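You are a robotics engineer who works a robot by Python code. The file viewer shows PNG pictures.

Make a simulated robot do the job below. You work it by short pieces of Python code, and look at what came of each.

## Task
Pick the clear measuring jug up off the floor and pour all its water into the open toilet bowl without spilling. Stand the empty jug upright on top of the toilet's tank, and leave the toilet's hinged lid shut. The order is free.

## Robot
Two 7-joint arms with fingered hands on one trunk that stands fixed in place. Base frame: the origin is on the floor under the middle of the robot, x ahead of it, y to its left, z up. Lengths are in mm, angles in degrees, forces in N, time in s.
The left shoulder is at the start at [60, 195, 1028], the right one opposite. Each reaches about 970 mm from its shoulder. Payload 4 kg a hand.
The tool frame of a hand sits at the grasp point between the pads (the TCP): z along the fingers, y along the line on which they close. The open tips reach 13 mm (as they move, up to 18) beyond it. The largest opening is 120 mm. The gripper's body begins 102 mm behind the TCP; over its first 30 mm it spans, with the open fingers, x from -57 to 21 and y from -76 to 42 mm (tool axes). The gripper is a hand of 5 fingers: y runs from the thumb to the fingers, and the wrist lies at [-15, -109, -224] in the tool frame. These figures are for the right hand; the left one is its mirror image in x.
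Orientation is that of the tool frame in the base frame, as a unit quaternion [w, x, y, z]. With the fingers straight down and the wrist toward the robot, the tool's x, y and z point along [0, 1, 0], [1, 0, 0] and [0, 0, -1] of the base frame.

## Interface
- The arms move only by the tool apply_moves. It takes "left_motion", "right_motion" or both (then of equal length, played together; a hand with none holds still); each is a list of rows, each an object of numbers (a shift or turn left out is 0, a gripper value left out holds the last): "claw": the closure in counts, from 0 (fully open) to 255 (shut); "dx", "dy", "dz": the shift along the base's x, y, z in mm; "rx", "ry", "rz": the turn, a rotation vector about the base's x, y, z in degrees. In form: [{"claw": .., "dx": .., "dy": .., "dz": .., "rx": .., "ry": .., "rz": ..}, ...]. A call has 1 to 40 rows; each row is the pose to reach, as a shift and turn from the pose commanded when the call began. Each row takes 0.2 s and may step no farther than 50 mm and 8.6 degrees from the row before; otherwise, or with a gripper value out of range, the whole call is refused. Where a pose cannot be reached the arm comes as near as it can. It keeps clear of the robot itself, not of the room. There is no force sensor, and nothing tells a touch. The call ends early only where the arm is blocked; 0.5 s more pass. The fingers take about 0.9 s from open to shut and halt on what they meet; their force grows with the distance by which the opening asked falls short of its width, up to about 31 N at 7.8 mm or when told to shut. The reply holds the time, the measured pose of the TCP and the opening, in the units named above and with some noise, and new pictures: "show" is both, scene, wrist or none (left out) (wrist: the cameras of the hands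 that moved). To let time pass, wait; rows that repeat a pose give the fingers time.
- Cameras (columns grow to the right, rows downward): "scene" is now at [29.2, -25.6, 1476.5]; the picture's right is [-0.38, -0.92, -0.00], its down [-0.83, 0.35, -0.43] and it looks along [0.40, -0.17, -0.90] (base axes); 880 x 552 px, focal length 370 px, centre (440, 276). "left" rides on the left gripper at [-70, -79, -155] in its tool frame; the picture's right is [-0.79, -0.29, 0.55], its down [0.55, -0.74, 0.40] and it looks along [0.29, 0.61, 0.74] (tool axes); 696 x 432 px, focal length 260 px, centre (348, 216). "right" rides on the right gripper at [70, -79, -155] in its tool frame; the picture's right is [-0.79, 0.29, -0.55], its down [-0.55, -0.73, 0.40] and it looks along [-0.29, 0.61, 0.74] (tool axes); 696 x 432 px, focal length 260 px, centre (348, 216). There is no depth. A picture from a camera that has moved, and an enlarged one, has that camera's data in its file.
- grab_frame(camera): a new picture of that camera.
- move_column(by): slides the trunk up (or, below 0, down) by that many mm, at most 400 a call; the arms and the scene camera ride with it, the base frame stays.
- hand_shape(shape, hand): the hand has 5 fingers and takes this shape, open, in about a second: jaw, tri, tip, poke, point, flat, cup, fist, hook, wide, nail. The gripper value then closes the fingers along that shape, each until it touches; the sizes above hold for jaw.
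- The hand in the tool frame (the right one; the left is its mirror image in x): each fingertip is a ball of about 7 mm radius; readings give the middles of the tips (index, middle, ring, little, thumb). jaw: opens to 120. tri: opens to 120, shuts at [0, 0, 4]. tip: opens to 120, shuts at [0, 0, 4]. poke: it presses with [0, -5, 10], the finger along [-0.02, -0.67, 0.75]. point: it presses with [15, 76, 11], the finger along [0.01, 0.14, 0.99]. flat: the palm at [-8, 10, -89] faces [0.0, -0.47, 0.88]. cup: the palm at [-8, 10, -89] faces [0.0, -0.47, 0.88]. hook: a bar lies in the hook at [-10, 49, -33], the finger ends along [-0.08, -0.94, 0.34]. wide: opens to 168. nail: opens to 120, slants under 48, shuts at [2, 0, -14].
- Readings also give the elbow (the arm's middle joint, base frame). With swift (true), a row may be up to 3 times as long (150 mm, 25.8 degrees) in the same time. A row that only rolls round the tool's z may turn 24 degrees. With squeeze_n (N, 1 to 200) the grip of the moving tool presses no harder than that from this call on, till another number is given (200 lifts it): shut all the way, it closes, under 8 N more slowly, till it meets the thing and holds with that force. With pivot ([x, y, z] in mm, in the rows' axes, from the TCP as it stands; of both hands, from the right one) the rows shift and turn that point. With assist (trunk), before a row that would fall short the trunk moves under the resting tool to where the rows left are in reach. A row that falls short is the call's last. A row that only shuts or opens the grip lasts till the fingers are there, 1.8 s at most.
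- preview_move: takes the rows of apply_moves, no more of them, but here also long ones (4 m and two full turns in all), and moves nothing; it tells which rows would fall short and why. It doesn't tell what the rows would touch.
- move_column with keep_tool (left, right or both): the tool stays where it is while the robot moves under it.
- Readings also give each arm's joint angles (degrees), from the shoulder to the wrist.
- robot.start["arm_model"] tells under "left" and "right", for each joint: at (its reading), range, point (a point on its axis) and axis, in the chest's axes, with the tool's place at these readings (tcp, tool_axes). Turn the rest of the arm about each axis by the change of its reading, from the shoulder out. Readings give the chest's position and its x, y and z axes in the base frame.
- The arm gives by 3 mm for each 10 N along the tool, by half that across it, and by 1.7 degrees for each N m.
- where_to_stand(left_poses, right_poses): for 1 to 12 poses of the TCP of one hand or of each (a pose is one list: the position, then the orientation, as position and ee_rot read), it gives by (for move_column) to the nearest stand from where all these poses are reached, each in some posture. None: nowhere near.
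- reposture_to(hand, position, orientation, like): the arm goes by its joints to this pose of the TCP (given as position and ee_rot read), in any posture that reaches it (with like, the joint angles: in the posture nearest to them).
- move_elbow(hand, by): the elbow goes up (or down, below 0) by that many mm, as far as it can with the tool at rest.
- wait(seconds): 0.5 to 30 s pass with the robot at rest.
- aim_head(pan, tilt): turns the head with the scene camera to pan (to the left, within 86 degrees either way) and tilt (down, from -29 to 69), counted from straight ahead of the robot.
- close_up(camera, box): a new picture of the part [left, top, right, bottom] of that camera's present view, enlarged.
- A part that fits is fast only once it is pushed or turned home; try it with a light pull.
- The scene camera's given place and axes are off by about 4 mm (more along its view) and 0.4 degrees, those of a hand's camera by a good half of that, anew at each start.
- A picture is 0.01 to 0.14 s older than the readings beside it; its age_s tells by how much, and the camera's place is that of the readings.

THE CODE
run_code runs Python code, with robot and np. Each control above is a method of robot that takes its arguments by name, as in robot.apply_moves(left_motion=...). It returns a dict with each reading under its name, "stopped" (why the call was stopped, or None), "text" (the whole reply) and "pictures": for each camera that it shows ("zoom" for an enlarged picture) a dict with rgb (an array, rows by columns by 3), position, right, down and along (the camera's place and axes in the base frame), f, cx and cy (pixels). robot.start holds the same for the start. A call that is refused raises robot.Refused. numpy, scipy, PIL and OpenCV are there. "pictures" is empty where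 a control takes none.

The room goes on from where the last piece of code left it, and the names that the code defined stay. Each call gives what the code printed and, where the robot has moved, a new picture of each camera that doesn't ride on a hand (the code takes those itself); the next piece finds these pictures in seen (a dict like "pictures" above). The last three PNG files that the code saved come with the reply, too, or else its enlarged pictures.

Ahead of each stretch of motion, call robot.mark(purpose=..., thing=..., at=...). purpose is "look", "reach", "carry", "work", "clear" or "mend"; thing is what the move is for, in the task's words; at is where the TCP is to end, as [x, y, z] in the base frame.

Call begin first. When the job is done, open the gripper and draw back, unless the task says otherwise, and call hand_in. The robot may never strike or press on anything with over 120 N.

Request:
begin()

```text
The code runs in /workdir/runs/start0.
time_s: 0.0
left_position: [615.7, -2.8, 1153.7]
left_ee_rot: [-0.001, 0.707, 0.707, 0.001]
left_grip_width: 119.9
left_shape: jaw
left_fingertips: [[-5.7, 66.5, 5.7], [11.3, 67.1, 5.3], [28.0, 67.5, -0.8], [42.9, 68.6, -18.1], [0.2, -66.9, 2.2]]
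left_joint angles: [-37.3, 22.4, 1.1, 88.0, -45.0, 57.1, 52.7]
left_elbow: [195.9, 206.3, 1354.6]
right_position: [402.5, -577.7, 1074.1]
right_ee_rot: [-0.001, 0.708, 0.707, 0.0]
right_grip_width: 119.5
right_shape: jaw
right_fingertips: [[5.6, 66.7, 5.5], [-10.7, 67.2, 4.6], [-28.2, 67.9, -0.5], [-43.1, 68.5, -17.6], [0.2, -67.3, 2.3]]
right_joint angles: [38.5, -5.4, -1.6, 93.3, 12.7, 52.5, -51.0]
right_elbow: [62.0, -319.8, 1359.5]
trunk travel left (down, up): [-450.0, 140.0]
chest position: [0.5, -0.6, 1027.5]
chest axes: [[1.0, 0.0002, -0.0013], [-0.0002, 1.0, 0.0012], [0.0013, -0.0012, 1.0]]
head pan, tilt: [-22.6, 64.3]
at 0 s; pictures: scene
```

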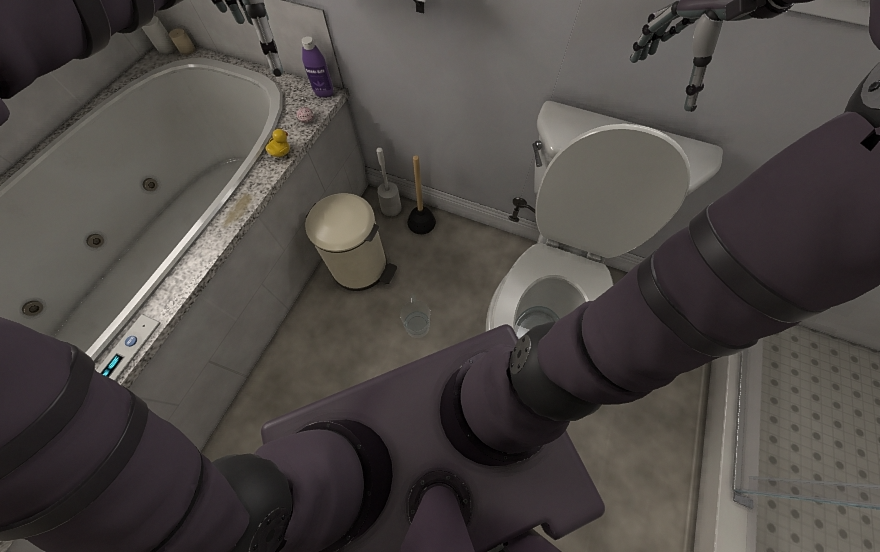

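```python
import json
print(robot.start.keys())
print(robot.start['text'] if 'text' in robot.start else '')
print(json.dumps(robot.start['arm_model'],default=lambda o:np.array(o).tolist()))
p=robot.start['pictures']['scene']
print({k:v for k,v in p.items() if k!='rgb'})
from PIL import Image
z1=robot.close_up(camera='scene',box=[376,280,456,350])
z2=robot.close_up(camera='scene',box=[460,80,760,380])
print(z1['text'])
print({k:v for k,v in z1['pictures']['zoom'].items() if k!='rgb'})
```

```text
dict_keys(['stopped', 'text', 'time_s', 'left_position', 'left_ee_rot', 'left_grip_width', 'left_shape', 'left_fingertips', 'left_joint angles', 'left_elbow', 'right_position', 'right_ee_rot', 'right_grip_width', 'right_shape', 'right_fingertips', 'right_joint angles', 'right_elbow', 'trunk travel left (down, up)', 'chest position', 'chest axes', 'head pan, tilt', 'pictures', 'arm_model'])
time_s: 0.0
left_position: [615.7, -2.8, 1153.7]
left_ee_rot: [-0.001, 0.707, 0.707, 0.001]
left_grip_width: 119.9
left_shape: jaw
left_fingertips: [[-5.7, 66.5, 5.7], [11.3, 67.1, 5.3], [28.0, 67.5, -0.8], [42.9, 68.6, -18.1], [0.2, -66.9, 2.2]]
left_joint angles: [-37.3, 22.4, 1.1, 88.0, -45.0, 57.1, 52.7]
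left_elbow: [195.9, 206.3, 1354.6]
right_position: [402.5, -577.7, 1074.1]
right_ee_rot: [-0.001, 0.708, 0.707, 0.0]
right_grip_width: 119.5
right_shape: jaw
right_fingertips: [[5.6, 66.7, 5.5], [-10.7, 67.2, 4.6], [-28.2, 67.9, -0.5], [-43.1, 68.5, -17.6], [0.2, -67.3, 2.3]]
right_joint angles: [38.5, -5.4, -1.6, 93.3, 12.7, 52.5, -51.0]
right_elbow: [62.0, -319.8, 1359.5]
trunk travel left (down, up): [-450.0, 140.0]
chest position: [0.5, -0.6, 1027.5]
chest axes: [[1.0, 0.0002, -0.0013], [-0.0002, 1.0, 0.0012], [0.0013, -0.0012, 1.0]]
head pan, tilt: [-22.6, 64.3]
{"left": {"at": [-37.33, 22.38, 1.08, 88.05, -45.02, 57.06, 52.71], "range": [[-129.0, 129.0], [-84.0, 118.0], [-147.0, 147.0], [2.0, 147.0], [-164.0, 164.0], [-115.0, 115.0], [-172.0, 172.0]], "point": [[58.9, 138.7, -155.9], [58.7, 195.8, 0.1], [90.5, 206.5, 100.3], [192.2, 206.2, 328.2], [285.6, 135.4, 349.8], [503.3, 14.2, 350.6], [545.5, 14.1, 294.7]], "axis": [[-0.0012, 0.344, 0.939], [0.6068, 0.7466, -0.2727], [-0.3015, -0.1013, -0.9481], [0.6205, 0.7341, -0.2758], [-0.7338, 0.6676, 0.1261], [0.6343, 0.6068, 0.4791], [-0.6032, 0.0009, 0.7976]], "slides": [false, false, false, false, false, false, false], "tcp": [612.3, -1.1, 127.1], "tool_axes": [[-0.0003, 1.0, -0.0014], [1.0, 0.0003, 0.0018], [0.0018, -0.0014, -1.0]]}, "right": {"at": [38.47, -5.4, -1.57, 93.25, 12.73, 52.51, -50.97], "range": [[-129.0, 129.0], [-84.0, 118.0], [-147.0, 147.0], [2.0, 147.0], [-164.0, 164.0], [-115.0, 115.0], [-172.0, 172.0]], "point": [[58.9, -136.6, -155.6], [58.7, -193.4, 0.6], [50.7, -223.6, 101.6], [61.0, -317.8, 332.3], [146.4, -399.7, 347.2], [290.3, -589.0, 272.8], [332.5, -589.1, 216.9]], "axis": [[0.0012, 0.3418, -0.9398], [0.6217, 0.7358, 0.2684], [-0.0749, -0.2852, 0.9555], [0.6429, 0.7187, 0.265], [0.7654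, -0.6169, -0.1835], [0.6201, 0.6303, 0.4671], [0.6027, -0.0015, -0.798]], "slides": [false, false, false, false, false, false, false], "tcp": [399.1, -574.4, 49.2], "tool_axes": [[0.0004, 1.0, -0.0016], [1.0, -0.0004, 0.0011], [0.0011, -0.0016, -1.0]]}}
{'position': array([  29.2,  -25.6, 1476.5]), 'right': array([-3.843e-01, -9.232e-01, -6.000e-04]), 'down': array([-0.8327,  0.3469, -0.4317]), 'along': array([ 0.3987, -0.1654, -0.902 ]), 'f': 369.9, 'cx': 440.0, 'cy': 276.0, 'age_s': 0.025}
7.89 times; it has an f, cx and cy of its own
{'position': array([  29.2,  -25.6, 1476.5]), 'right': array([-3.843e-01, -9.232e-01, -6.000e-04]), 'down': array([-0.8327,  0.3469, -0.4317]), 'along': array([ 0.3987, -0.1654, -0.902 ]), 'f': 2917.2, 'cx': 629.3, 'cy': -31.5, 'age_s': 0.025}
at 0 s; pictures: 002_zoom.png, 003_zoom.png
```

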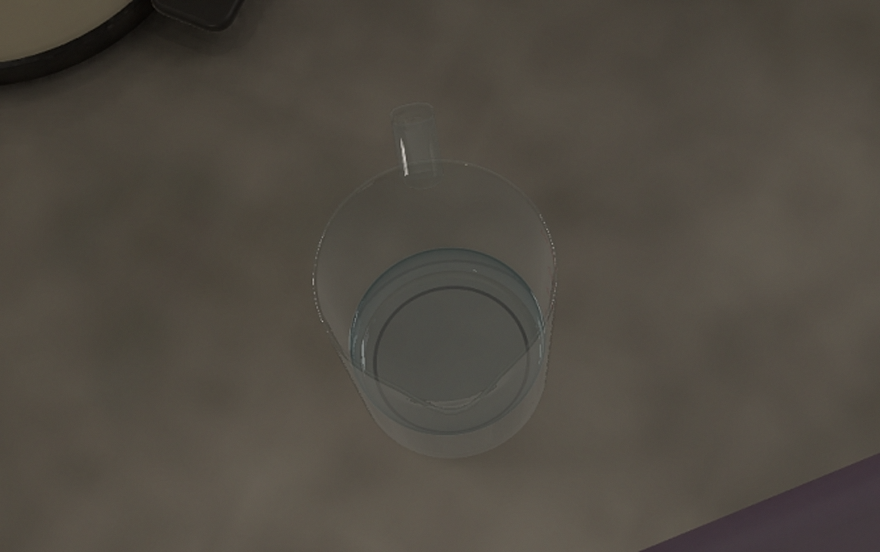

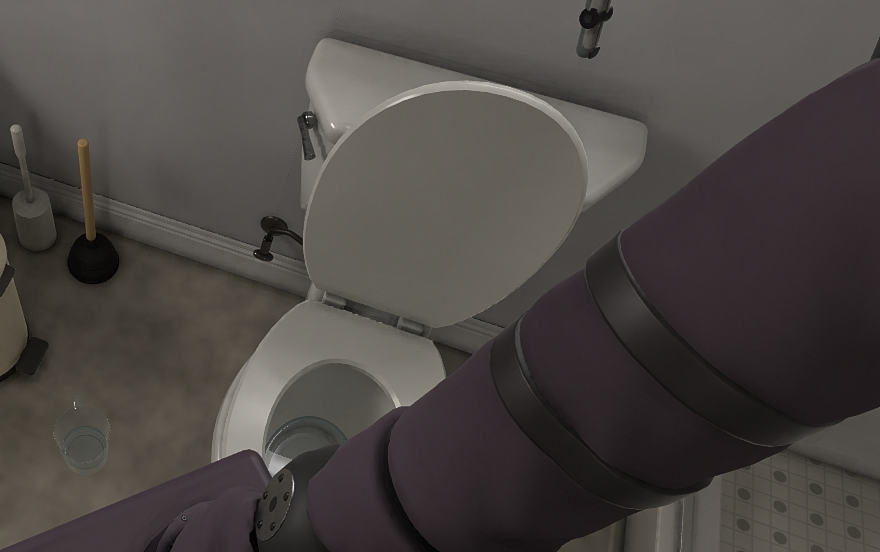

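```python
import cv2
from scipy.spatial.transform import Rotation as Rot
def cam(p): return {k:v for k,v in p.items() if k!='rgb'}
S0=robot.start['pictures']['scene']
ZJ=z1['pictures']['zoom']; ZT=z2['pictures']['zoom']
L0=robot.grab_frame(camera='left')['pictures']['left']
R0=robot.grab_frame(camera='right')['pictures']['right']
print(cam(L0));print(cam(R0))
def save(p,n,s=1):
    im=Image.fromarray(p['rgb'] if isinstance(p,dict) else p)
    if s!=1: im=im.resize((int(im.width*s),int(im.height*s)),Image.LANCZOS)
    im.save(n)
save(L0,'L0.png',1.5);save(R0,'R0.png',1.5)
def ray(p,u,v):
    d=np.array(p['along'])+np.array(p['right'])*(u-p['cx'])/p['f']+np.array(p['down'])*(v-p['cy'])/p['f']
    return np.array(p['position'],float),d/np.linalg.norm(d)
def onz(p,u,v,z):
    o,d=ray(p,u,v); return o+d*(z-o[2])/d[2]
def proj(p,X):
    X=np.atleast_2d(X)-np.array(p['position']); w=X@p['along']
    return np.stack([p['cx']+p['f']*(X@p['right'])/w,p['cy']+p['f']*(X@p['down'])/w],1)
def tri(*obs):
    A=np.zeros((3,3));b=np.zeros(3)
    rs=[ray(*o) for o in obs]
    for o,d in rs:
        M=np.eye(3)-np.outer(d,d);A+=M;b+=M@o
    X=np.linalg.solve(A,b)
    return X,[round(float(np.linalg.norm(np.cross(X-o,d))),1) for o,d in rs]
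np.set_printoptions(precision=1,suppress=True)
print(onz(ZJ,455,385,0))
```

```text
{'position': array([ 535.7,  -74.1, 1307.3]), 'right': array([-0.2913, -0.785 , -0.5469]), 'down': array([-0.7352,  0.5494, -0.3969]), 'along': array([ 0.612 ,  0.2865, -0.7372]), 'f': 260.5, 'cx': 348.0, 'cy': 216.0, 'age_s': 0.05}
{'position': array([ 322.3, -506.2, 1230.9]), 'right': array([ 0.291 , -0.7854,  0.5465]), 'down': array([-0.7353, -0.549 , -0.3975]), 'along': array([ 0.6121, -0.2861, -0.7372]), 'f': 260.5, 'cx': 348.0, 'cy': 216.0, 'age_s': 0.025}
[ 493.1 -118.6    0. ]
at 0 s; pictures: L0.png, R0.png
```

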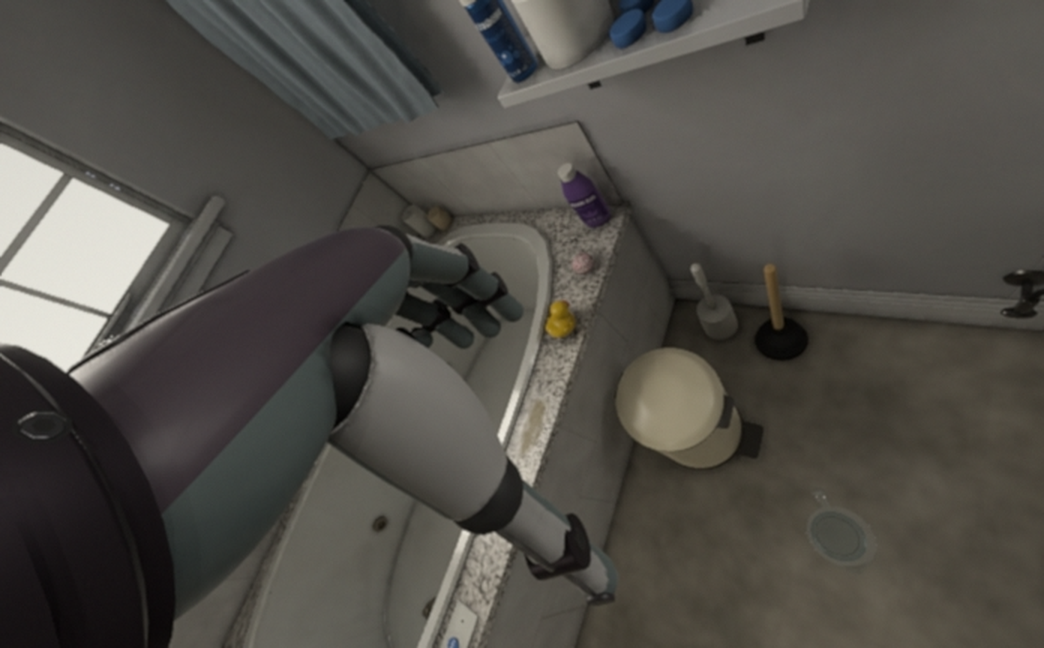

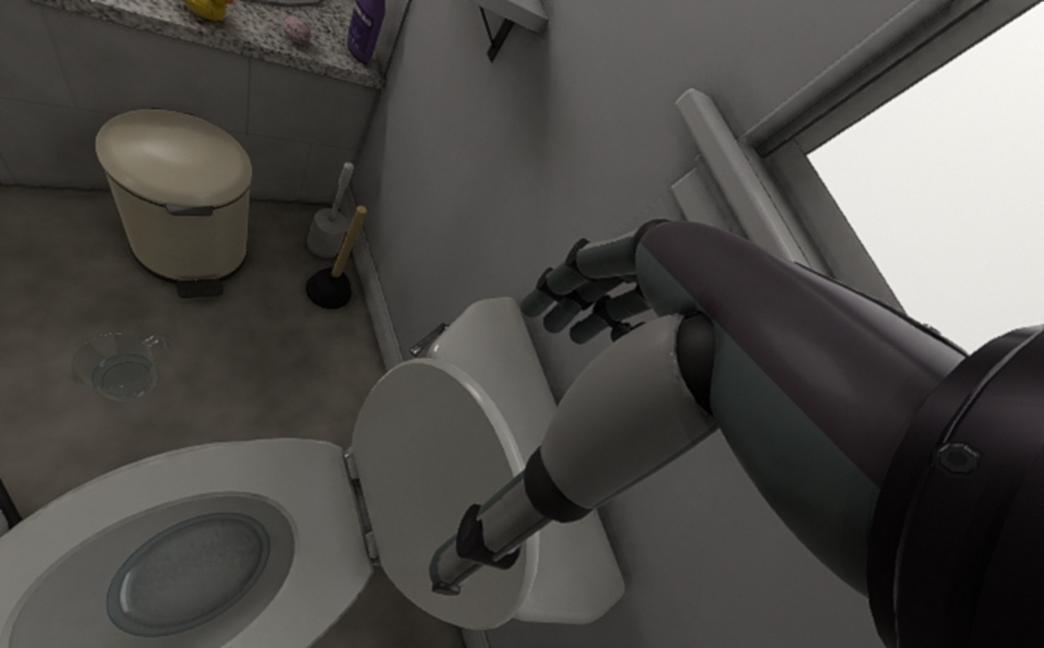

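```python
ZR1=robot.close_up(camera='right',box=[30,200,130,280])['pictures']['zoom']
ZL1=robot.close_up(camera='left',box=[510,315,610,390])['pictures']['zoom']
ZR2=robot.close_up(camera='right',box=[200,180,440,432])['pictures']['zoom']
for z in (ZR1,ZL1,ZR2): print(z['rgb'].shape,cam(z))
def enh(p,lo=1,hi=99.7):
    a=p['rgb'].astype(float); l,h=np.percentile(a,[lo,hi]); return np.clip((a-l)/(h-l)*255,0,255).astype(np.uint8)
save(enh(ZR1),'a.png');save(enh(ZL1),'b.png');save(enh(ZR2),'c.png')
```

```text
(432, 696, 3) {'position': array([ 322.3, -506.2, 1230.9]), 'right': array([ 0.3, -0.8,  0.5]), 'down': array([-0.7, -0.5, -0.4]), 'along': array([ 0.6, -0.3, -0.7]), 'f': 1407.0, 'cx': 1795.2, 'cy': 86.4, 'age_s': 0.025}
(432, 696, 3) {'position': array([ 535.7,  -74.1, 1307.3]), 'right': array([-0.3, -0.8, -0.5]), 'down': array([-0.7,  0.5, -0.4]), 'along': array([ 0.6,  0.3, -0.7]), 'f': 1500.8, 'cx': -873.1, 'cy': -570.2, 'age_s': 0.05}
(432, 696, 3) {'position': array([ 322.3, -506.2, 1230.9]), 'right': array([ 0.3, -0.8,  0.5]), 'down': array([-0.7, -0.5, -0.4]), 'along': array([ 0.6, -0.3, -0.7]), 'f': 446.7, 'cx': 396.0, 'cy': 61.7, 'age_s': 0.025}
at 0 s; pictures: a.png, b.png, c.png
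```

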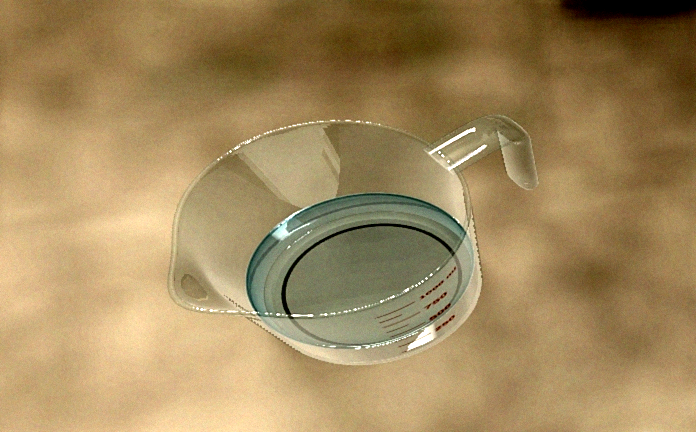

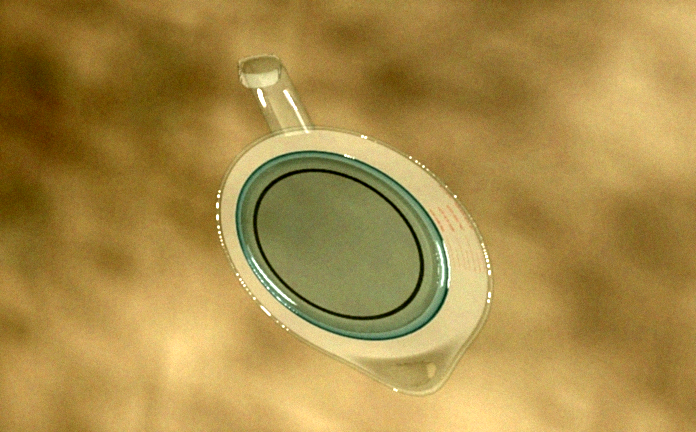

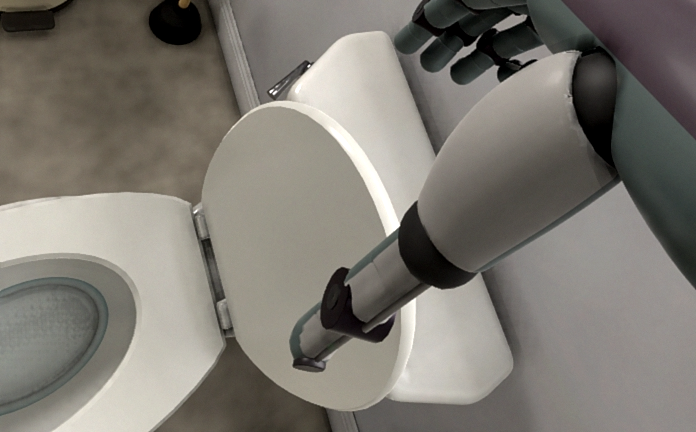

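```python
save(enh(ZJ,5,99.9),'a.png')
print('bottom ring', tri((ZJ,452,354),(ZR1,372,285),(ZL1,338,244)))
print('water', tri((ZJ,447,341),(ZR1,359,270),(ZL1,342,245)))
print('spout', tri((ZJ,452,411),(ZR1,177,303),(ZL1,428,393)))
print('handle root', tri((ZJ,421,172),(ZR1,440,160),(ZL1,291,131)))
print('handle knee', tri((ZJ,413,110),(ZR1,506,122),(ZL1,259,64)))
```

```text
bottom ring (array([ 512.8, -119.4,    9.4]), [6.9, 5.2, 2.5])
water (array([ 511.8, -118.4,   39.3]), [7.6, 6.2, 3.3])
spout (array([ 444. , -103.6,  140.4]), [6.1, 5.5, 4.1])
handle root (array([ 570.1, -131.2,  126.4]), [8.1, 6.1, 2.9])
handle knee (array([ 606. , -139.4,  123.6]), [9.8, 7.8, 3.0])
at 0 s; pictures: a.png
```

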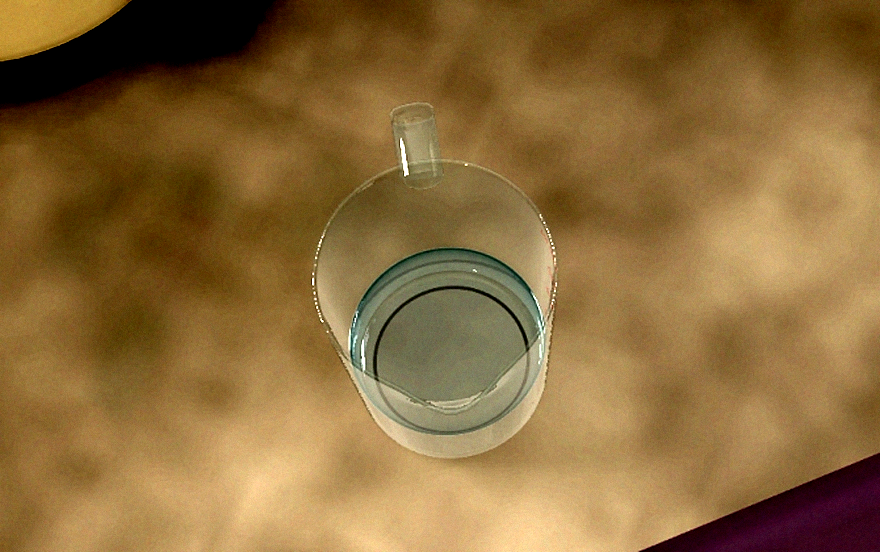

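```python
print('tank BL',tri((ZT,325,40),(ZR2,385,33)))
print('tank BR',tri((ZT,645,125),(ZR2,512,365)))
print('hinge L',tri((ZT,335,299),(ZR2,201,225)))
print('hinge R',tri((ZT,410,325),(ZR2,224,314)))
print('lever',tri((ZT,309,157),(ZR2,272,93)))
ZT2=robot.close_up(camera='scene',box=[515,85,735,225])['pictures']['zoom']
ZT3=robot.close_up(camera='scene',box=[475,220,635,340])['pictures']['zoom']
ZR3=robot.close_up(camera='right',box=[0,270,260,432])['pictures']['zoom']
save(enh(ZT2),'a.png');save(enh(ZT3),'b.png');save(enh(ZR3),'c.png')
```

```text
tank BL (array([ 762.2, -664.8,  731.8]), [6.7, 6.7])
tank BR (array([  435.5, -1035.7,   703.4]), [3.2, 3.2])
hinge L (array([ 475.1, -614.1,  411. ]), [5.9, 5.9])
hinge R (array([ 378.6, -716.9,  400.2]), [4.5, 4.5])
lever (array([ 617.6, -574.9,  653. ]), [6.6, 6.6])
at 0 s; pictures: a.png, b.png, c.png
```

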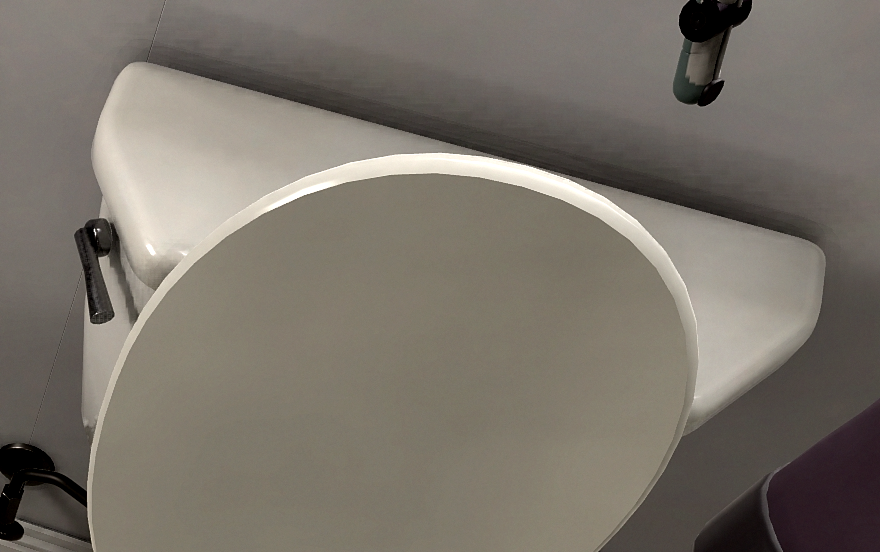

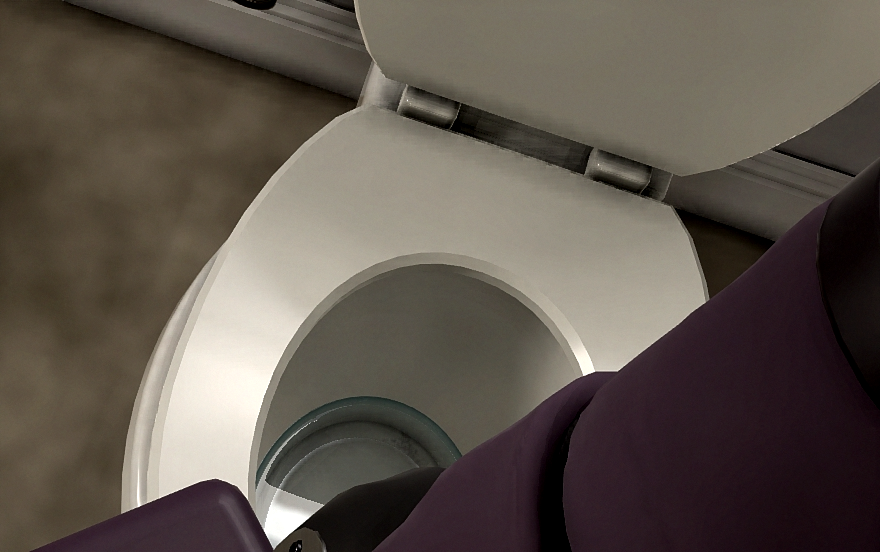

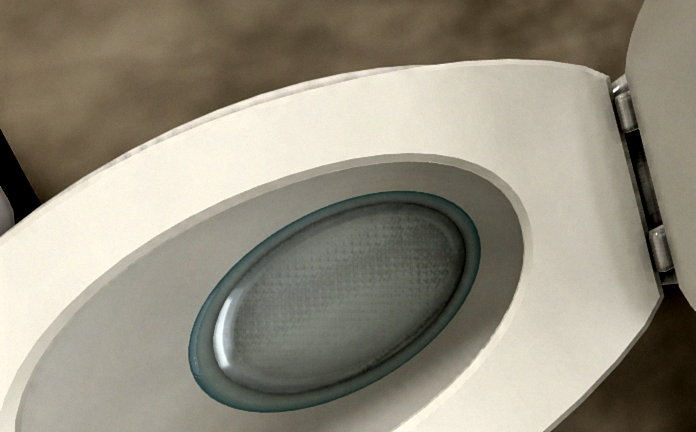

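```python
ZH=robot.close_up(camera='scene',box=[610,0,810,125])['pictures']['zoom']
ZH2=robot.close_up(camera='right',box=[260,110,696,420])['pictures']['zoom']
ZH3=robot.close_up(camera='right',box=[335,135,495,245])['pictures']['zoom']
def gam(p,g=0.6): return ((p['rgb']/255.)**g*255).astype(np.uint8)
save(gam(ZH),'a.png');save(gam(ZH2),'b.png');save(gam(ZH3),'c.png')
```

```text
at 0 s; pictures: a.png, b.png, c.png
```

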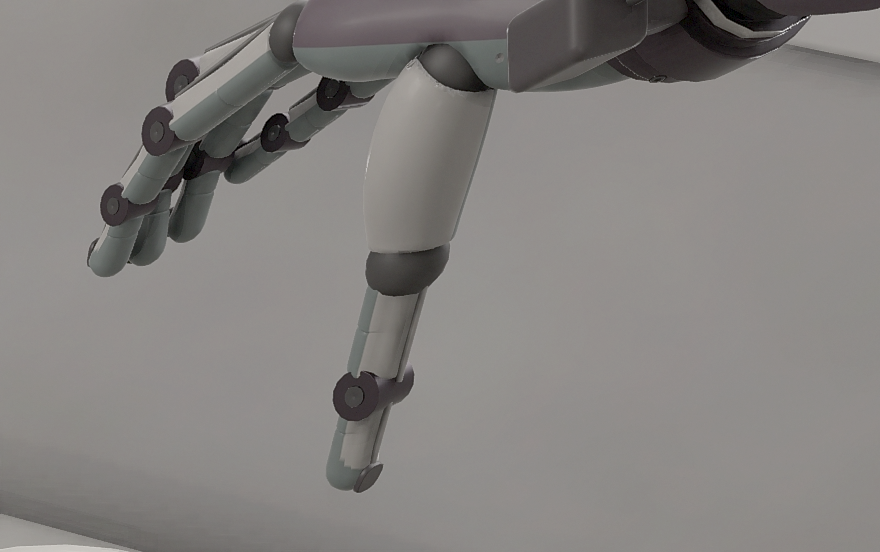

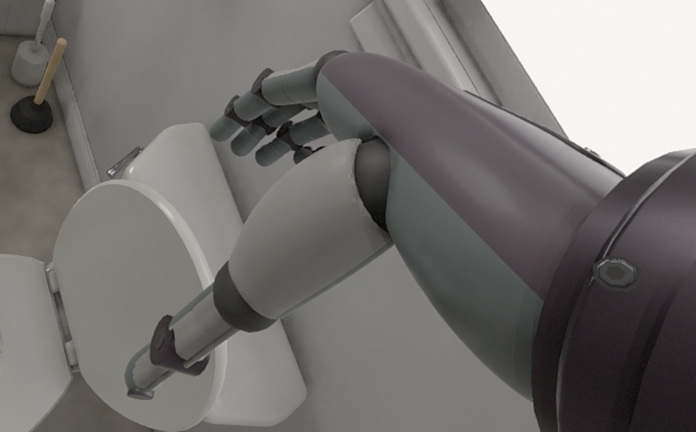

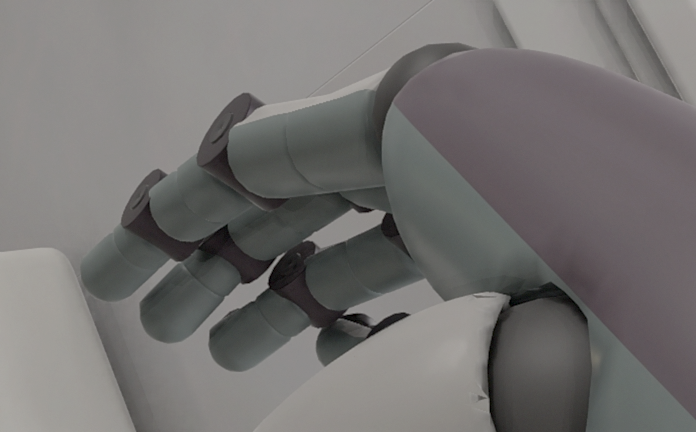

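```python
def Rq(q): return Rot.from_quat([q[1],q[2],q[3],q[0]]).as_matrix()
def qR(R):
    q=Rot.from_matrix(R).as_quat(); return [float(q[3]),float(q[0]),float(q[1]),float(q[2])]
P0=np.array(robot.start['right_position']);Rr0=Rq(robot.start['right_ee_rot'])
def tl(*o):
    X,e=tri(*o); return Rr0.T@(X-P0),e
print('thumb tip',tl((ZH,345,471),(ZH2,138,378)))
print('thumb IP',tl((ZH,372,390),(ZH2,178,350)))
print('thumb MCP',tl((ZH,406,262),(ZH2,248,295)))
print('thumb base',tl((ZH,450,68),(ZH2,385,185)))
print('idx tip',tl((ZH,107,259),(ZH3,108,272)))
print('idx DIP',tl((ZH,126,203),(ZH3,165,215)))
print('idx PIP',tl((ZH,172,130),(ZH3,250,152)))
print('idx MCP',tl((ZH,300,35),(ZH3,440,110)))
print('tips proj scene',proj(ZH,P0+np.array(robot.start['right_fingertips'])@Rr0.T))
print('tips proj hand',proj(ZH3,P0+np.array(robot.start['right_fingertips'])@Rr0.T), proj(ZH2,P0+np.array(robot.start['right_fingertips'])@Rr0.T))
# handle tip
o,d=ray(ZR1,527,186)
n=np.array([0.216,0.976,0]); c=np.array([512.8,-119.4,0]); t=((c-o)@n)/(d@n); print('handle tip',o+t*d)
for u,v in [(250,320),(483,275)]: print(onz(ZR1,u,v,0))
for nm,pts,z in [('bottom',[(385,425),(410,447),(455,458),(500,447),(535,415),(547,385)],0),('rim',[(312,275),(325,222),(365,180),(440,160),(500,175),(545,220),(557,270),(550,310),(322,320)],140),('water',[(349,345),(370,282),(447,248),(520,280),(546,340),(520,405),(450,435),(380,412)],39)]:
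    P=np.array([onz(ZJ,u,v,z)[:2] for u,v in pts])
    A=np.c_[2*P,np.ones(len(P))]; s=np.linalg.lstsq(A,(P**2).sum(1),rcond=None)[0]
    print(nm,s[:2],np.sqrt(s[2]+s[0]**2+s[1]**2))
```

```text
thumb tip (array([ -1.9, -67.1,  11.8]), [0.4, 0.4])
thumb IP (array([ -3.5, -55.8, -12.7]), [1.0, 1.0])
thumb MCP (array([ -5.7, -37. , -47.5]), [1.5, 1.5])
thumb base (array([   5.4,  -19.4, -105.5]), [3.8, 3.8])
idx tip (array([ 6.2, 68.4, 10.1]), [4.0, 4.0])
idx DIP (array([  8.3,  70.1, -12.2]), [4.4, 4.4])
idx PIP (array([ 11.7,  62.2, -44.4]), [4.4, 4.4])
idx MCP (array([ 16.3,  27.2, -94.2]), [4.1, 4.1])
tips proj scene [[114.2 238.9]
 [149.4 225.6]
 [192.2 200.8]
 [246.9 145.9]
 [355.7 450. ]]
tips proj hand [[ 111.   285.7]
 [ 169.5  322.5]
 [ 241.9  353.5]
 [ 343.3  359. ]
 [-106.5  970.8]] [[220.3 136.2]
 [241.  149.3]
 [266.7 160.2]
 [302.7 162.2]
 [143.1 379.3]]
handle tip [ 606.9 -140.2   28.7]
[471.8 -80.5   0. ]
[ 551.5 -153.3    0. ]
bottom [ 500.5 -122.9] 47.93771108580716
rim [ 505.8 -121.1] 59.206607184239175
water [ 504.7 -120.8] 50.648258970152455
at 0 s; pictures: none, as the robot has not moved
```

```python
def rect(p,z,x0=-200,x1=1000,y0=-1100,y1=400,s=0.7,grid=100,g=0.7):
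    H=int((x1-x0)*s);W=int((y1-y0)*s)
    xs=x1-np.arange(H)/s; ys=y1-np.arange(W)/s
    X,Y=np.meshgrid(xs,ys,indexing='ij')
    P=np.stack([X.ravel(),Y.ravel(),np.full(X.size,z)],1)
    uv=proj(p,P); w=(P-p['position'])@p['along']; uv[w<1]=-10
    im=cv2.remap(gam(p,g),uv[:,0].reshape(H,W).astype(np.float32),uv[:,1].reshape(H,W).astype(np.float32),cv2.INTER_CUBIC)
    for x in range(int(np.ceil(x0/grid))*grid,x1+1,grid):
        r=int((x1-x)*s); cv2.line(im,(0,r),(W,r),(255,255,0) if x==0 else (0,160,255),1); cv2.putText(im,str(x),(2,r-2),0,0.4,(255,255,0),1)
    for y in range(int(np.ceil(y0/grid))*grid,y1+1,grid):
        c=int((y1-y)*s); cv2.line(im,(c,0),(c,H),(255,255,0) if y==0 else (0,160,255),1); cv2.putText(im,str(y),(c+2,12),0,0.4,(255,255,0),1)
    return im
save(rect(R0,415),'a.png');save(rect(S0,415),'b.png');save(rect(S0,0,x0=-300,x1=1300),'c.png')
```

```text
at 0 s; pictures: a.png, b.png, c.png
```

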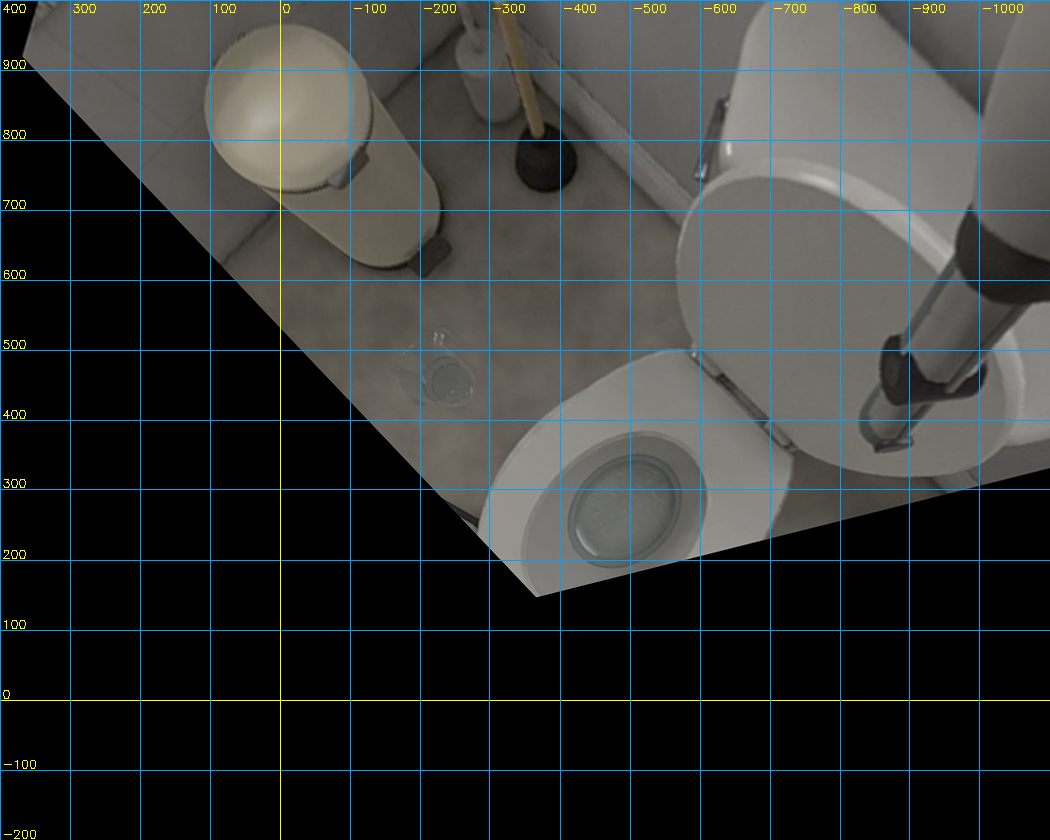

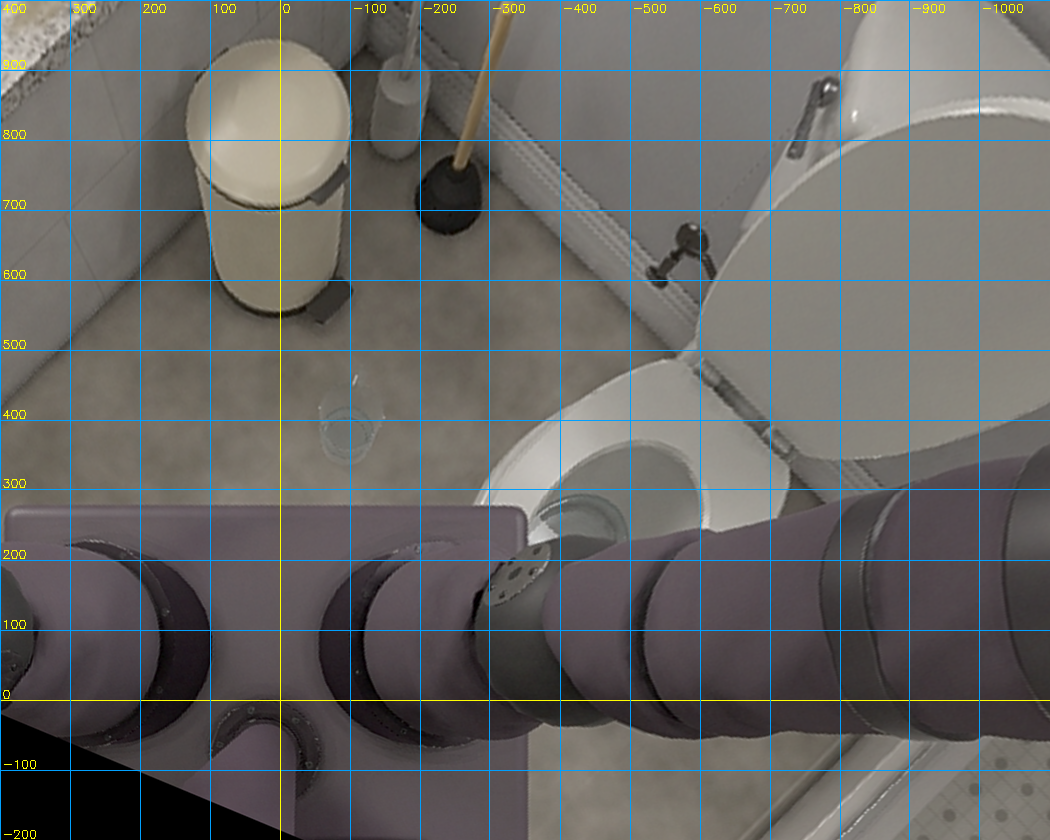

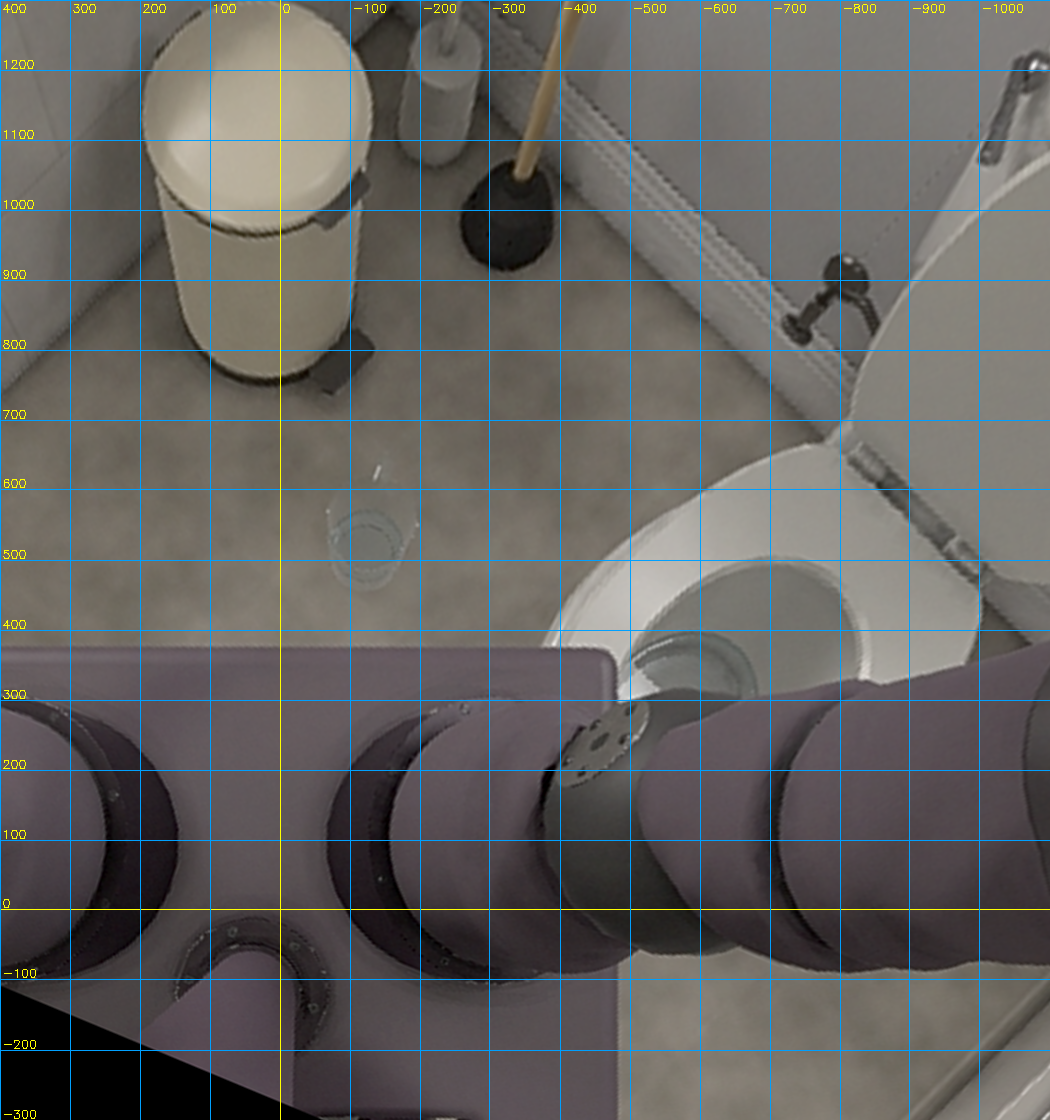

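```python
from scipy.optimize import least_squares
AM=robot.start['arm_model']
def rotm(a,t):
    K=np.array([[0,-a[2],a[1]],[a[2],0,-a[0]],[-a[1],a[0],0]]);return np.eye(3)+np.sin(t)*K+(1-np.cos(t))*K@K
class Arm:
    def __init__(s,m):
        s.q0=np.array(m['at']);s.lim=np.array(m['range']);s.pt=np.array(m['point']);ax=np.array(m['axis']);s.ax=ax/np.linalg.norm(ax,axis=1)[:,None]
        s.tcp=np.array(m['tcp']);s.R0=Rot.from_matrix(np.array(m['tool_axes']).T).as_matrix()
    def fk(s,q,h=0):
        R=np.eye(3);t=np.array([0,0,1027.5+h]);pts=[];axs=[]
        for i in range(7):
            pts.append(R@s.pt[i]+t);axs.append(R@s.ax[i])
            Ri=rotm(s.ax[i],np.radians(q[i]-s.q0[i])); t=t+R@(s.pt[i]-Ri@s.pt[i]);R=R@Ri
        return R@s.tcp+t,R@s.R0,np.array(pts),np.array(axs)
    def ik(s,p,R,q,h=0,n=60,mar=2,ctr=0.0):
        q=np.array(q,float);lo=s.lim[:,0]+mar;hi=s.lim[:,1]-mar
        for it in range(n):
            P,Rr,pts,axs=s.fk(q,h)
            e=np.r_[(p-P)/300,Rot.from_matrix(R@Rr.T).as_rotvec()]
            if np.linalg.norm(e)<3e-4 and (ctr==0 or it>8):break
            J=np.r_[np.cross(axs,P-pts).T/300,axs.T]
            free=np.ones(7,bool)
            for k in range(4):
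                Jf=J*free; Ji=Jf.T@np.linalg.inv(Jf@Jf.T+1e-3*np.eye(6))
                dq=Ji@e
                if ctr and it<n-10:
                    u=(q-(lo+hi)/2)/((hi-lo)/2); dq=dq+((np.eye(7)-Ji@Jf)@(-ctr*u**5*free))
                dq=np.degrees(dq)
                bad=free&(((q<=lo)&(dq<0))|((q>=hi)&(dq>0)))
                if not bad.any():break
                free&=~bad
            m=np.abs(dq).max()
            if m>15:dq*=15/m
            q=np.clip(q+dq,lo,hi)
        P,Rr,pts,axs=s.fk(q,h)
        return q,np.linalg.norm(p-P),np.degrees(np.linalg.norm(Rot.from_matrix(R@Rr.T).as_rotvec()))
AR=Arm(AM['right']);AL=Arm(AM['left'])
q_start=np.array(robot.start['right_joint angles'])
print(AR.fk(q_start)[0])
def Rz(a):return rotm(np.array([0,0,1.]),np.radians(a))
def Rside(zh,tau,roll=0):
    # thumb-up side grasp: z heading zh, pitched down tau about y, rolled about z (roll>0: thumb side up)
    z=np.array([1.,0,0]);x=np.array([0,0,1.]);y=np.cross(z,x)
    R=np.c_[x,y,z]
    return Rz(zh)@rotm(np.array([0,1.,0]),np.radians(tau))@rotm(np.array([1.,0,0]),np.radians(roll))@R
JC=np.array([508,-120.,0])
rng=np.random.default_rng(0)
def best(p,R,h,seeds=6,arm=AR):
    out=[]
    for k in range(seeds):
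        q=np.array([rng.uniform(-60,60),rng.uniform(20,100),rng.uniform(-40,40),rng.uniform(30,100),rng.uniform(-150,150),rng.uniform(-90,90),rng.uniform(-150,150)])
        out.append(arm.ik(p,R,q,h,n=50,ctr=0.1))
    out.sort(key=lambda r:r[1]+5*r[2]); return out
for phi in (30,45,60):
  for tau,roll in ((10,0),(20,0),(30,0),(20,10),(30,10)):
    R=Rside(-102.5+phi,tau,roll);p=JC+[0,0,85]+R[:,2]*12
    o=best(p,R,-450)
    print(phi,tau,roll,o[0][0],round(o[0][1],1),round(o[0][2],1),'wrist',p+R@[-15,-109,-224])
```

```text
[ 398.6 -574.7 1076.2]
30 10 0 [-11.6 116.   12.7  49.8 -69.7 113.  -99.1] 30.3 4.2 wrist [548.4 114.4 107. ]
30 20 0 [ -19.1  116.     1.5   43.7  -54.2  103.9 -109.5] 14.0 2.8 wrist [550.5 107.7 143.4]
30 30 0 [ -19.4  112.7    0.9   47.6  -50.    98.4 -115.8] 0.0 0.0 wrist [554.5  95.  178. ]
30 20 10 [-13.8 116.   11.1  44.2 -63.7 104.4 -99.9] 2.3 0.4 wrist [553.4 101.7 161.4]
30 30 10 [  -7.3  112.6   10.7   29.9  111.6 -103.1   56.6] 0.0 0.0 wrist [558.3  86.2 194.6]
45 10 0 [  -8.3  116.    15.2   39.2   85.3 -113.    59.9] 25.4 3.1 wrist [486.4 116.8 107. ]
45 20 0 [ -27.9  115.    -8.4   57.   -52.6   92.7 -111.1] 0.1 0.0 wrist [490.1 110.9 143.4]
45 30 0 [-13.2 109.1   2.6  44.4 108.8 -97.5  49.5] 0.0 0.0 wrist [497.3  99.7 178. ]
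45 20 10 [-20.8 109.7   0.8  63.5 -62.8  91.8 -98. ] 0.0 0.0 wrist [494.5 105.9 161.4]
45 30 10 [-18.3 105.3  -8.2  49.7 124.2 -87.   56.2] 0.0 0.0 wrist [503.2  92.2 194.6]
60 10 0 [-20.2 116.   -4.8  46.1  99.3 -99.8  62. ] 7.9 1.0 wrist [425.8 103.2 107. ]
60 20 0 [ -11.3  111.7    9.4   51.9   85.9 -101.9   58. ] 0.0 0.0 wrist [431.   98.4 143.4]
60 30 0 [-24.1 104.8 -10.4  60.3 113.8 -82.6  51.2] 0.0 0.0 wrist [440.7  89.5 178. ]
60 20 10 [-31.6 106.8  -9.5  79.  -63.6  77.2 -96.1] 0.0 0.0 wrist [436.5  94.7 161.4]
60 30 10 [ -30.5  100.8   -8.7   84.9  -62.6   70.4 -102.5] 0.0 0.0 wrist [448.5  83.7 194.6]
at 0 s; pictures: none, as the robot has not moved
```

```python
def zoom(c,box): return robot.close_up(camera=c,box=box)['pictures']['zoom']
def zat(c,p,X,half):
    u,v=proj(p,X)[0]; W,H=(880,552) if c=='scene' else (696,432)
    a=half*W/H
    l=min(max(u-a,0),W-2*a);t=min(max(v-half,0),H-2*half)
    return zoom(c,[l,t,l+2*a,t+2*half])
X=np.array([900,-200,180.])
A1=zat('scene',S0,X,80);A2=zat('right',R0,X,68);A3=zat('left',L0,X,80)
save(gam(A1),'a.png');save(gam(A2),'b.png');save(gam(A3),'c.png')
```

```text
at 0 s; pictures: a.png, b.png, c.png
```

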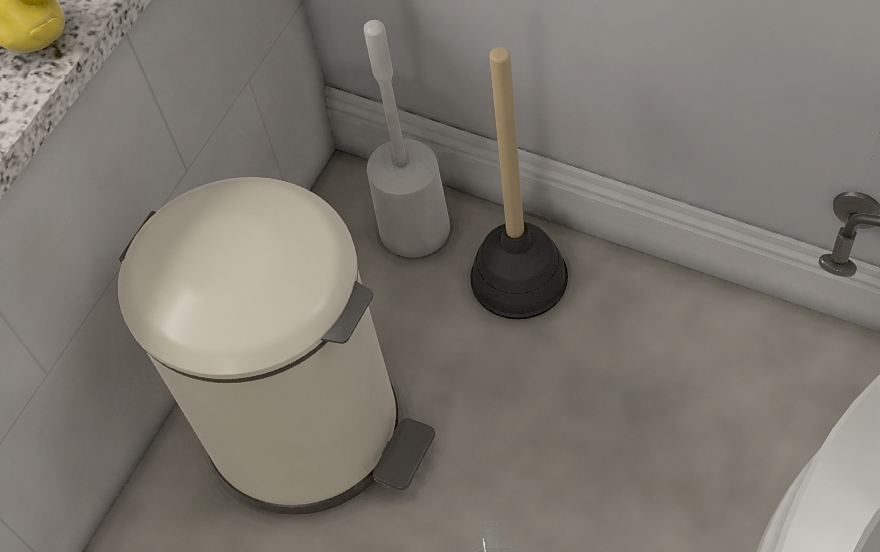

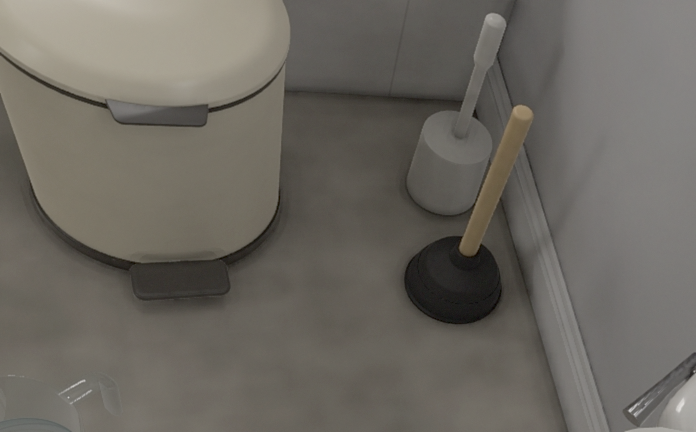

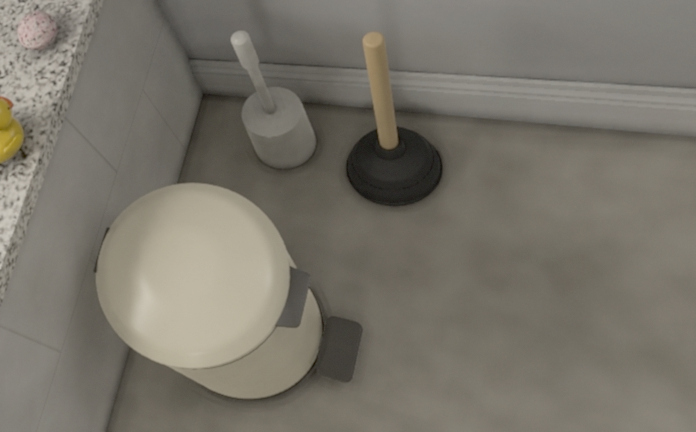

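```python
# tracks: list of (obs list, z prior or None)
TR={
'plunger':[('S',A1,500,55),('R',A2,522,114),('L',A3,373,41)],
'brush':[('S',A1,374,27),('R',A2,495,21),('L',A3,240,39)],
'pedalR':[('S',A1,434,428),('R',A2,229,293),('L',A3,361,323)],
'pedalL':[('S',A1,404,488),('R',A2,135,298),('L',A3,350,380)],
'tabR':[('S',A1,372,292),('R',A2,206,125),('L',A3,309,274)],
'tabL':[('S',A1,346,342),('R',A2,117,123),('L',A3,298,326)],
'plbase':[('S',A1,515,232),('R',A2,468,251),('L',A3,389,144)],
'ring':[('S',ZJ,452,358),('R',ZR1,372,285),('L',ZL1,338,244)],
'water':[('S',ZJ,447,341),('R',ZR1,359,270),('L',ZL1,342,245)],
'spout':[('S',ZJ,452,411),('R',ZR1,177,303),('L',ZL1,428,393)],
'hL':[('S',ZT3,430,107),('R',ZR3,626,112)],
'hR':[('S',ZT3,618,170),('R',ZR3,661,248)],
'seatL':[('S',ZT3,360,106),('R',ZR3,609,77)],
'seatR':[('S',ZT3,675,206),('R',ZR3,662,293)],
'lever':[('S',ZT2,102,318),('R',A2,634,417)],
'corner':[('S',A1,336,150),('L',A3,204,94)],
}
def corr(p,c):
    R=Rot.from_rotvec(np.radians(c[3:])).as_matrix(); q=dict(p)
    q['position']=np.array(p['position'])+c[:3]
    for k in('right','down','along'):q[k]=R@p[k]
    return q
def BA(TR,keys,sig,zpri={},verbose=True):
    names=list(TR); X0=np.array([tri(*[(p,u,v) for _,p,u,v in TR[n]])[0] for n in names])
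    nk=len(keys)
    def res(x):
        C={k:x[6*i:6*i+6] for i,k in enumerate(keys)};X=x[6*nk:].reshape(-1,3);r=[]
        for i,k in enumerate(keys): r+=list(C[k]/np.array([sig[k][0]]*3+[sig[k][1]]*3))
        for n,Xn in zip(names,X):
            for k,p,u,v in TR[n]: r+=list((proj(corr(p,C[k]),Xn)[0]-[u,v])/1.5)
            if n in zpri: r.append((Xn[2]-zpri[n][0])/zpri[n][1])
        return np.array(r)
    s=least_squares(res,np.r_[np.zeros(6*nk),X0.ravel()],loss='soft_l1')
    C={k:s.x[6*i:6*i+6] for i,k in enumerate(keys)};X=dict(zip(names,s.x[6*nk:].reshape(-1,3)))
    if verbose:
        for k in C: print(k,np.round(C[k][:3],1),[round(a,2) for a in C[k][3:]])
        for n in names: print(n,X[n],[np.round(proj(corr(p,C[k]),X[n])[0]-[u,v],1).tolist() for k,p,u,v in TR[n]])
    return C,X
C,XP=BA(TR,['S','R','L'],{'S':(4,.4),'R':(2.5,.25),'L':(2.5,.25)},{'ring':(4,2),'corner':(0,2)})
```

```text
S [ 0.8 -1.2  1.9] [np.float64(0.05), np.float64(-0.29), np.float64(0.24)]
R [-0.7 -0.4 -2.1] [np.float64(-0.21), np.float64(0.02), np.float64(-0.03)]
L [0.4 0.9 0.7] [np.float64(0.01), np.float64(-0.0), np.float64(-0.06)]
plunger [ 993.9 -322.4  421.9] [[-0.0, 0.1], [-0.5, 0.3], [-0.0, -0.8]]
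brush [1127.9 -216.   379.2] [[0.1, -0.1], [-0.6, 0.3], [-0.2, -0.6]]
pedalR [ 796.2 -132.1   30.8] [[0.3, 0.8], [0.6, -1.5], [0.2, 0.5]]
pedalL [730.  -69.1  35.5] [[-0.2, -0.1], [0.8, -0.4], [0.1, 2.1]]
tabR [ 808.4 -103.2  345.3] [[0.4, -0.2], [-0.4, 0.3], [-0.5, -0.3]]
tabL [759.3 -57.9 347.5] [[-0.7, -0.3], [0.3, 0.1], [0.4, 0.5]]
plbase [ 996.4 -323.2   96.3] [[0.1, 0.1], [-0.7, 0.2], [-0.1, -1.1]]
ring [ 515.8 -119.8    4.4] [[-1.2, 1.0], [0.1, -0.2], [1.3, -1.3]]
water [ 514.8 -119.1   37.6] [[-0.4, -0.1], [0.1, 0.2], [0.2, 0.1]]
spout [ 446.5 -104.6  139.3] [[4.3, -0.5], [-0.1, 0.2], [-2.8, 0.7]]
hL [ 478.9 -617.4  407.1] [[0.1, 0.1], [-0.0, -0.2]]
hR [ 381.7 -715.8  406.6] [[0.4, 0.2], [-0.2, -0.7]]
seatL [ 510.2 -584.4  380.4] [[0.8, 0.7], [-0.0, -3.0]]
seatR [ 344.8 -741.8  398.4] [[-1.3, -0.5], [0.5, 4.2]]
lever [ 621.9 -579.   649.4] [[-0.5, -0.6], [-0.2, 0.8]]
corner [1302.3 -155.    -0.2] [[-0.1, -1.0], [0.4, 1.3]]
at 0 s; pictures: none, as the robot has not moved
```

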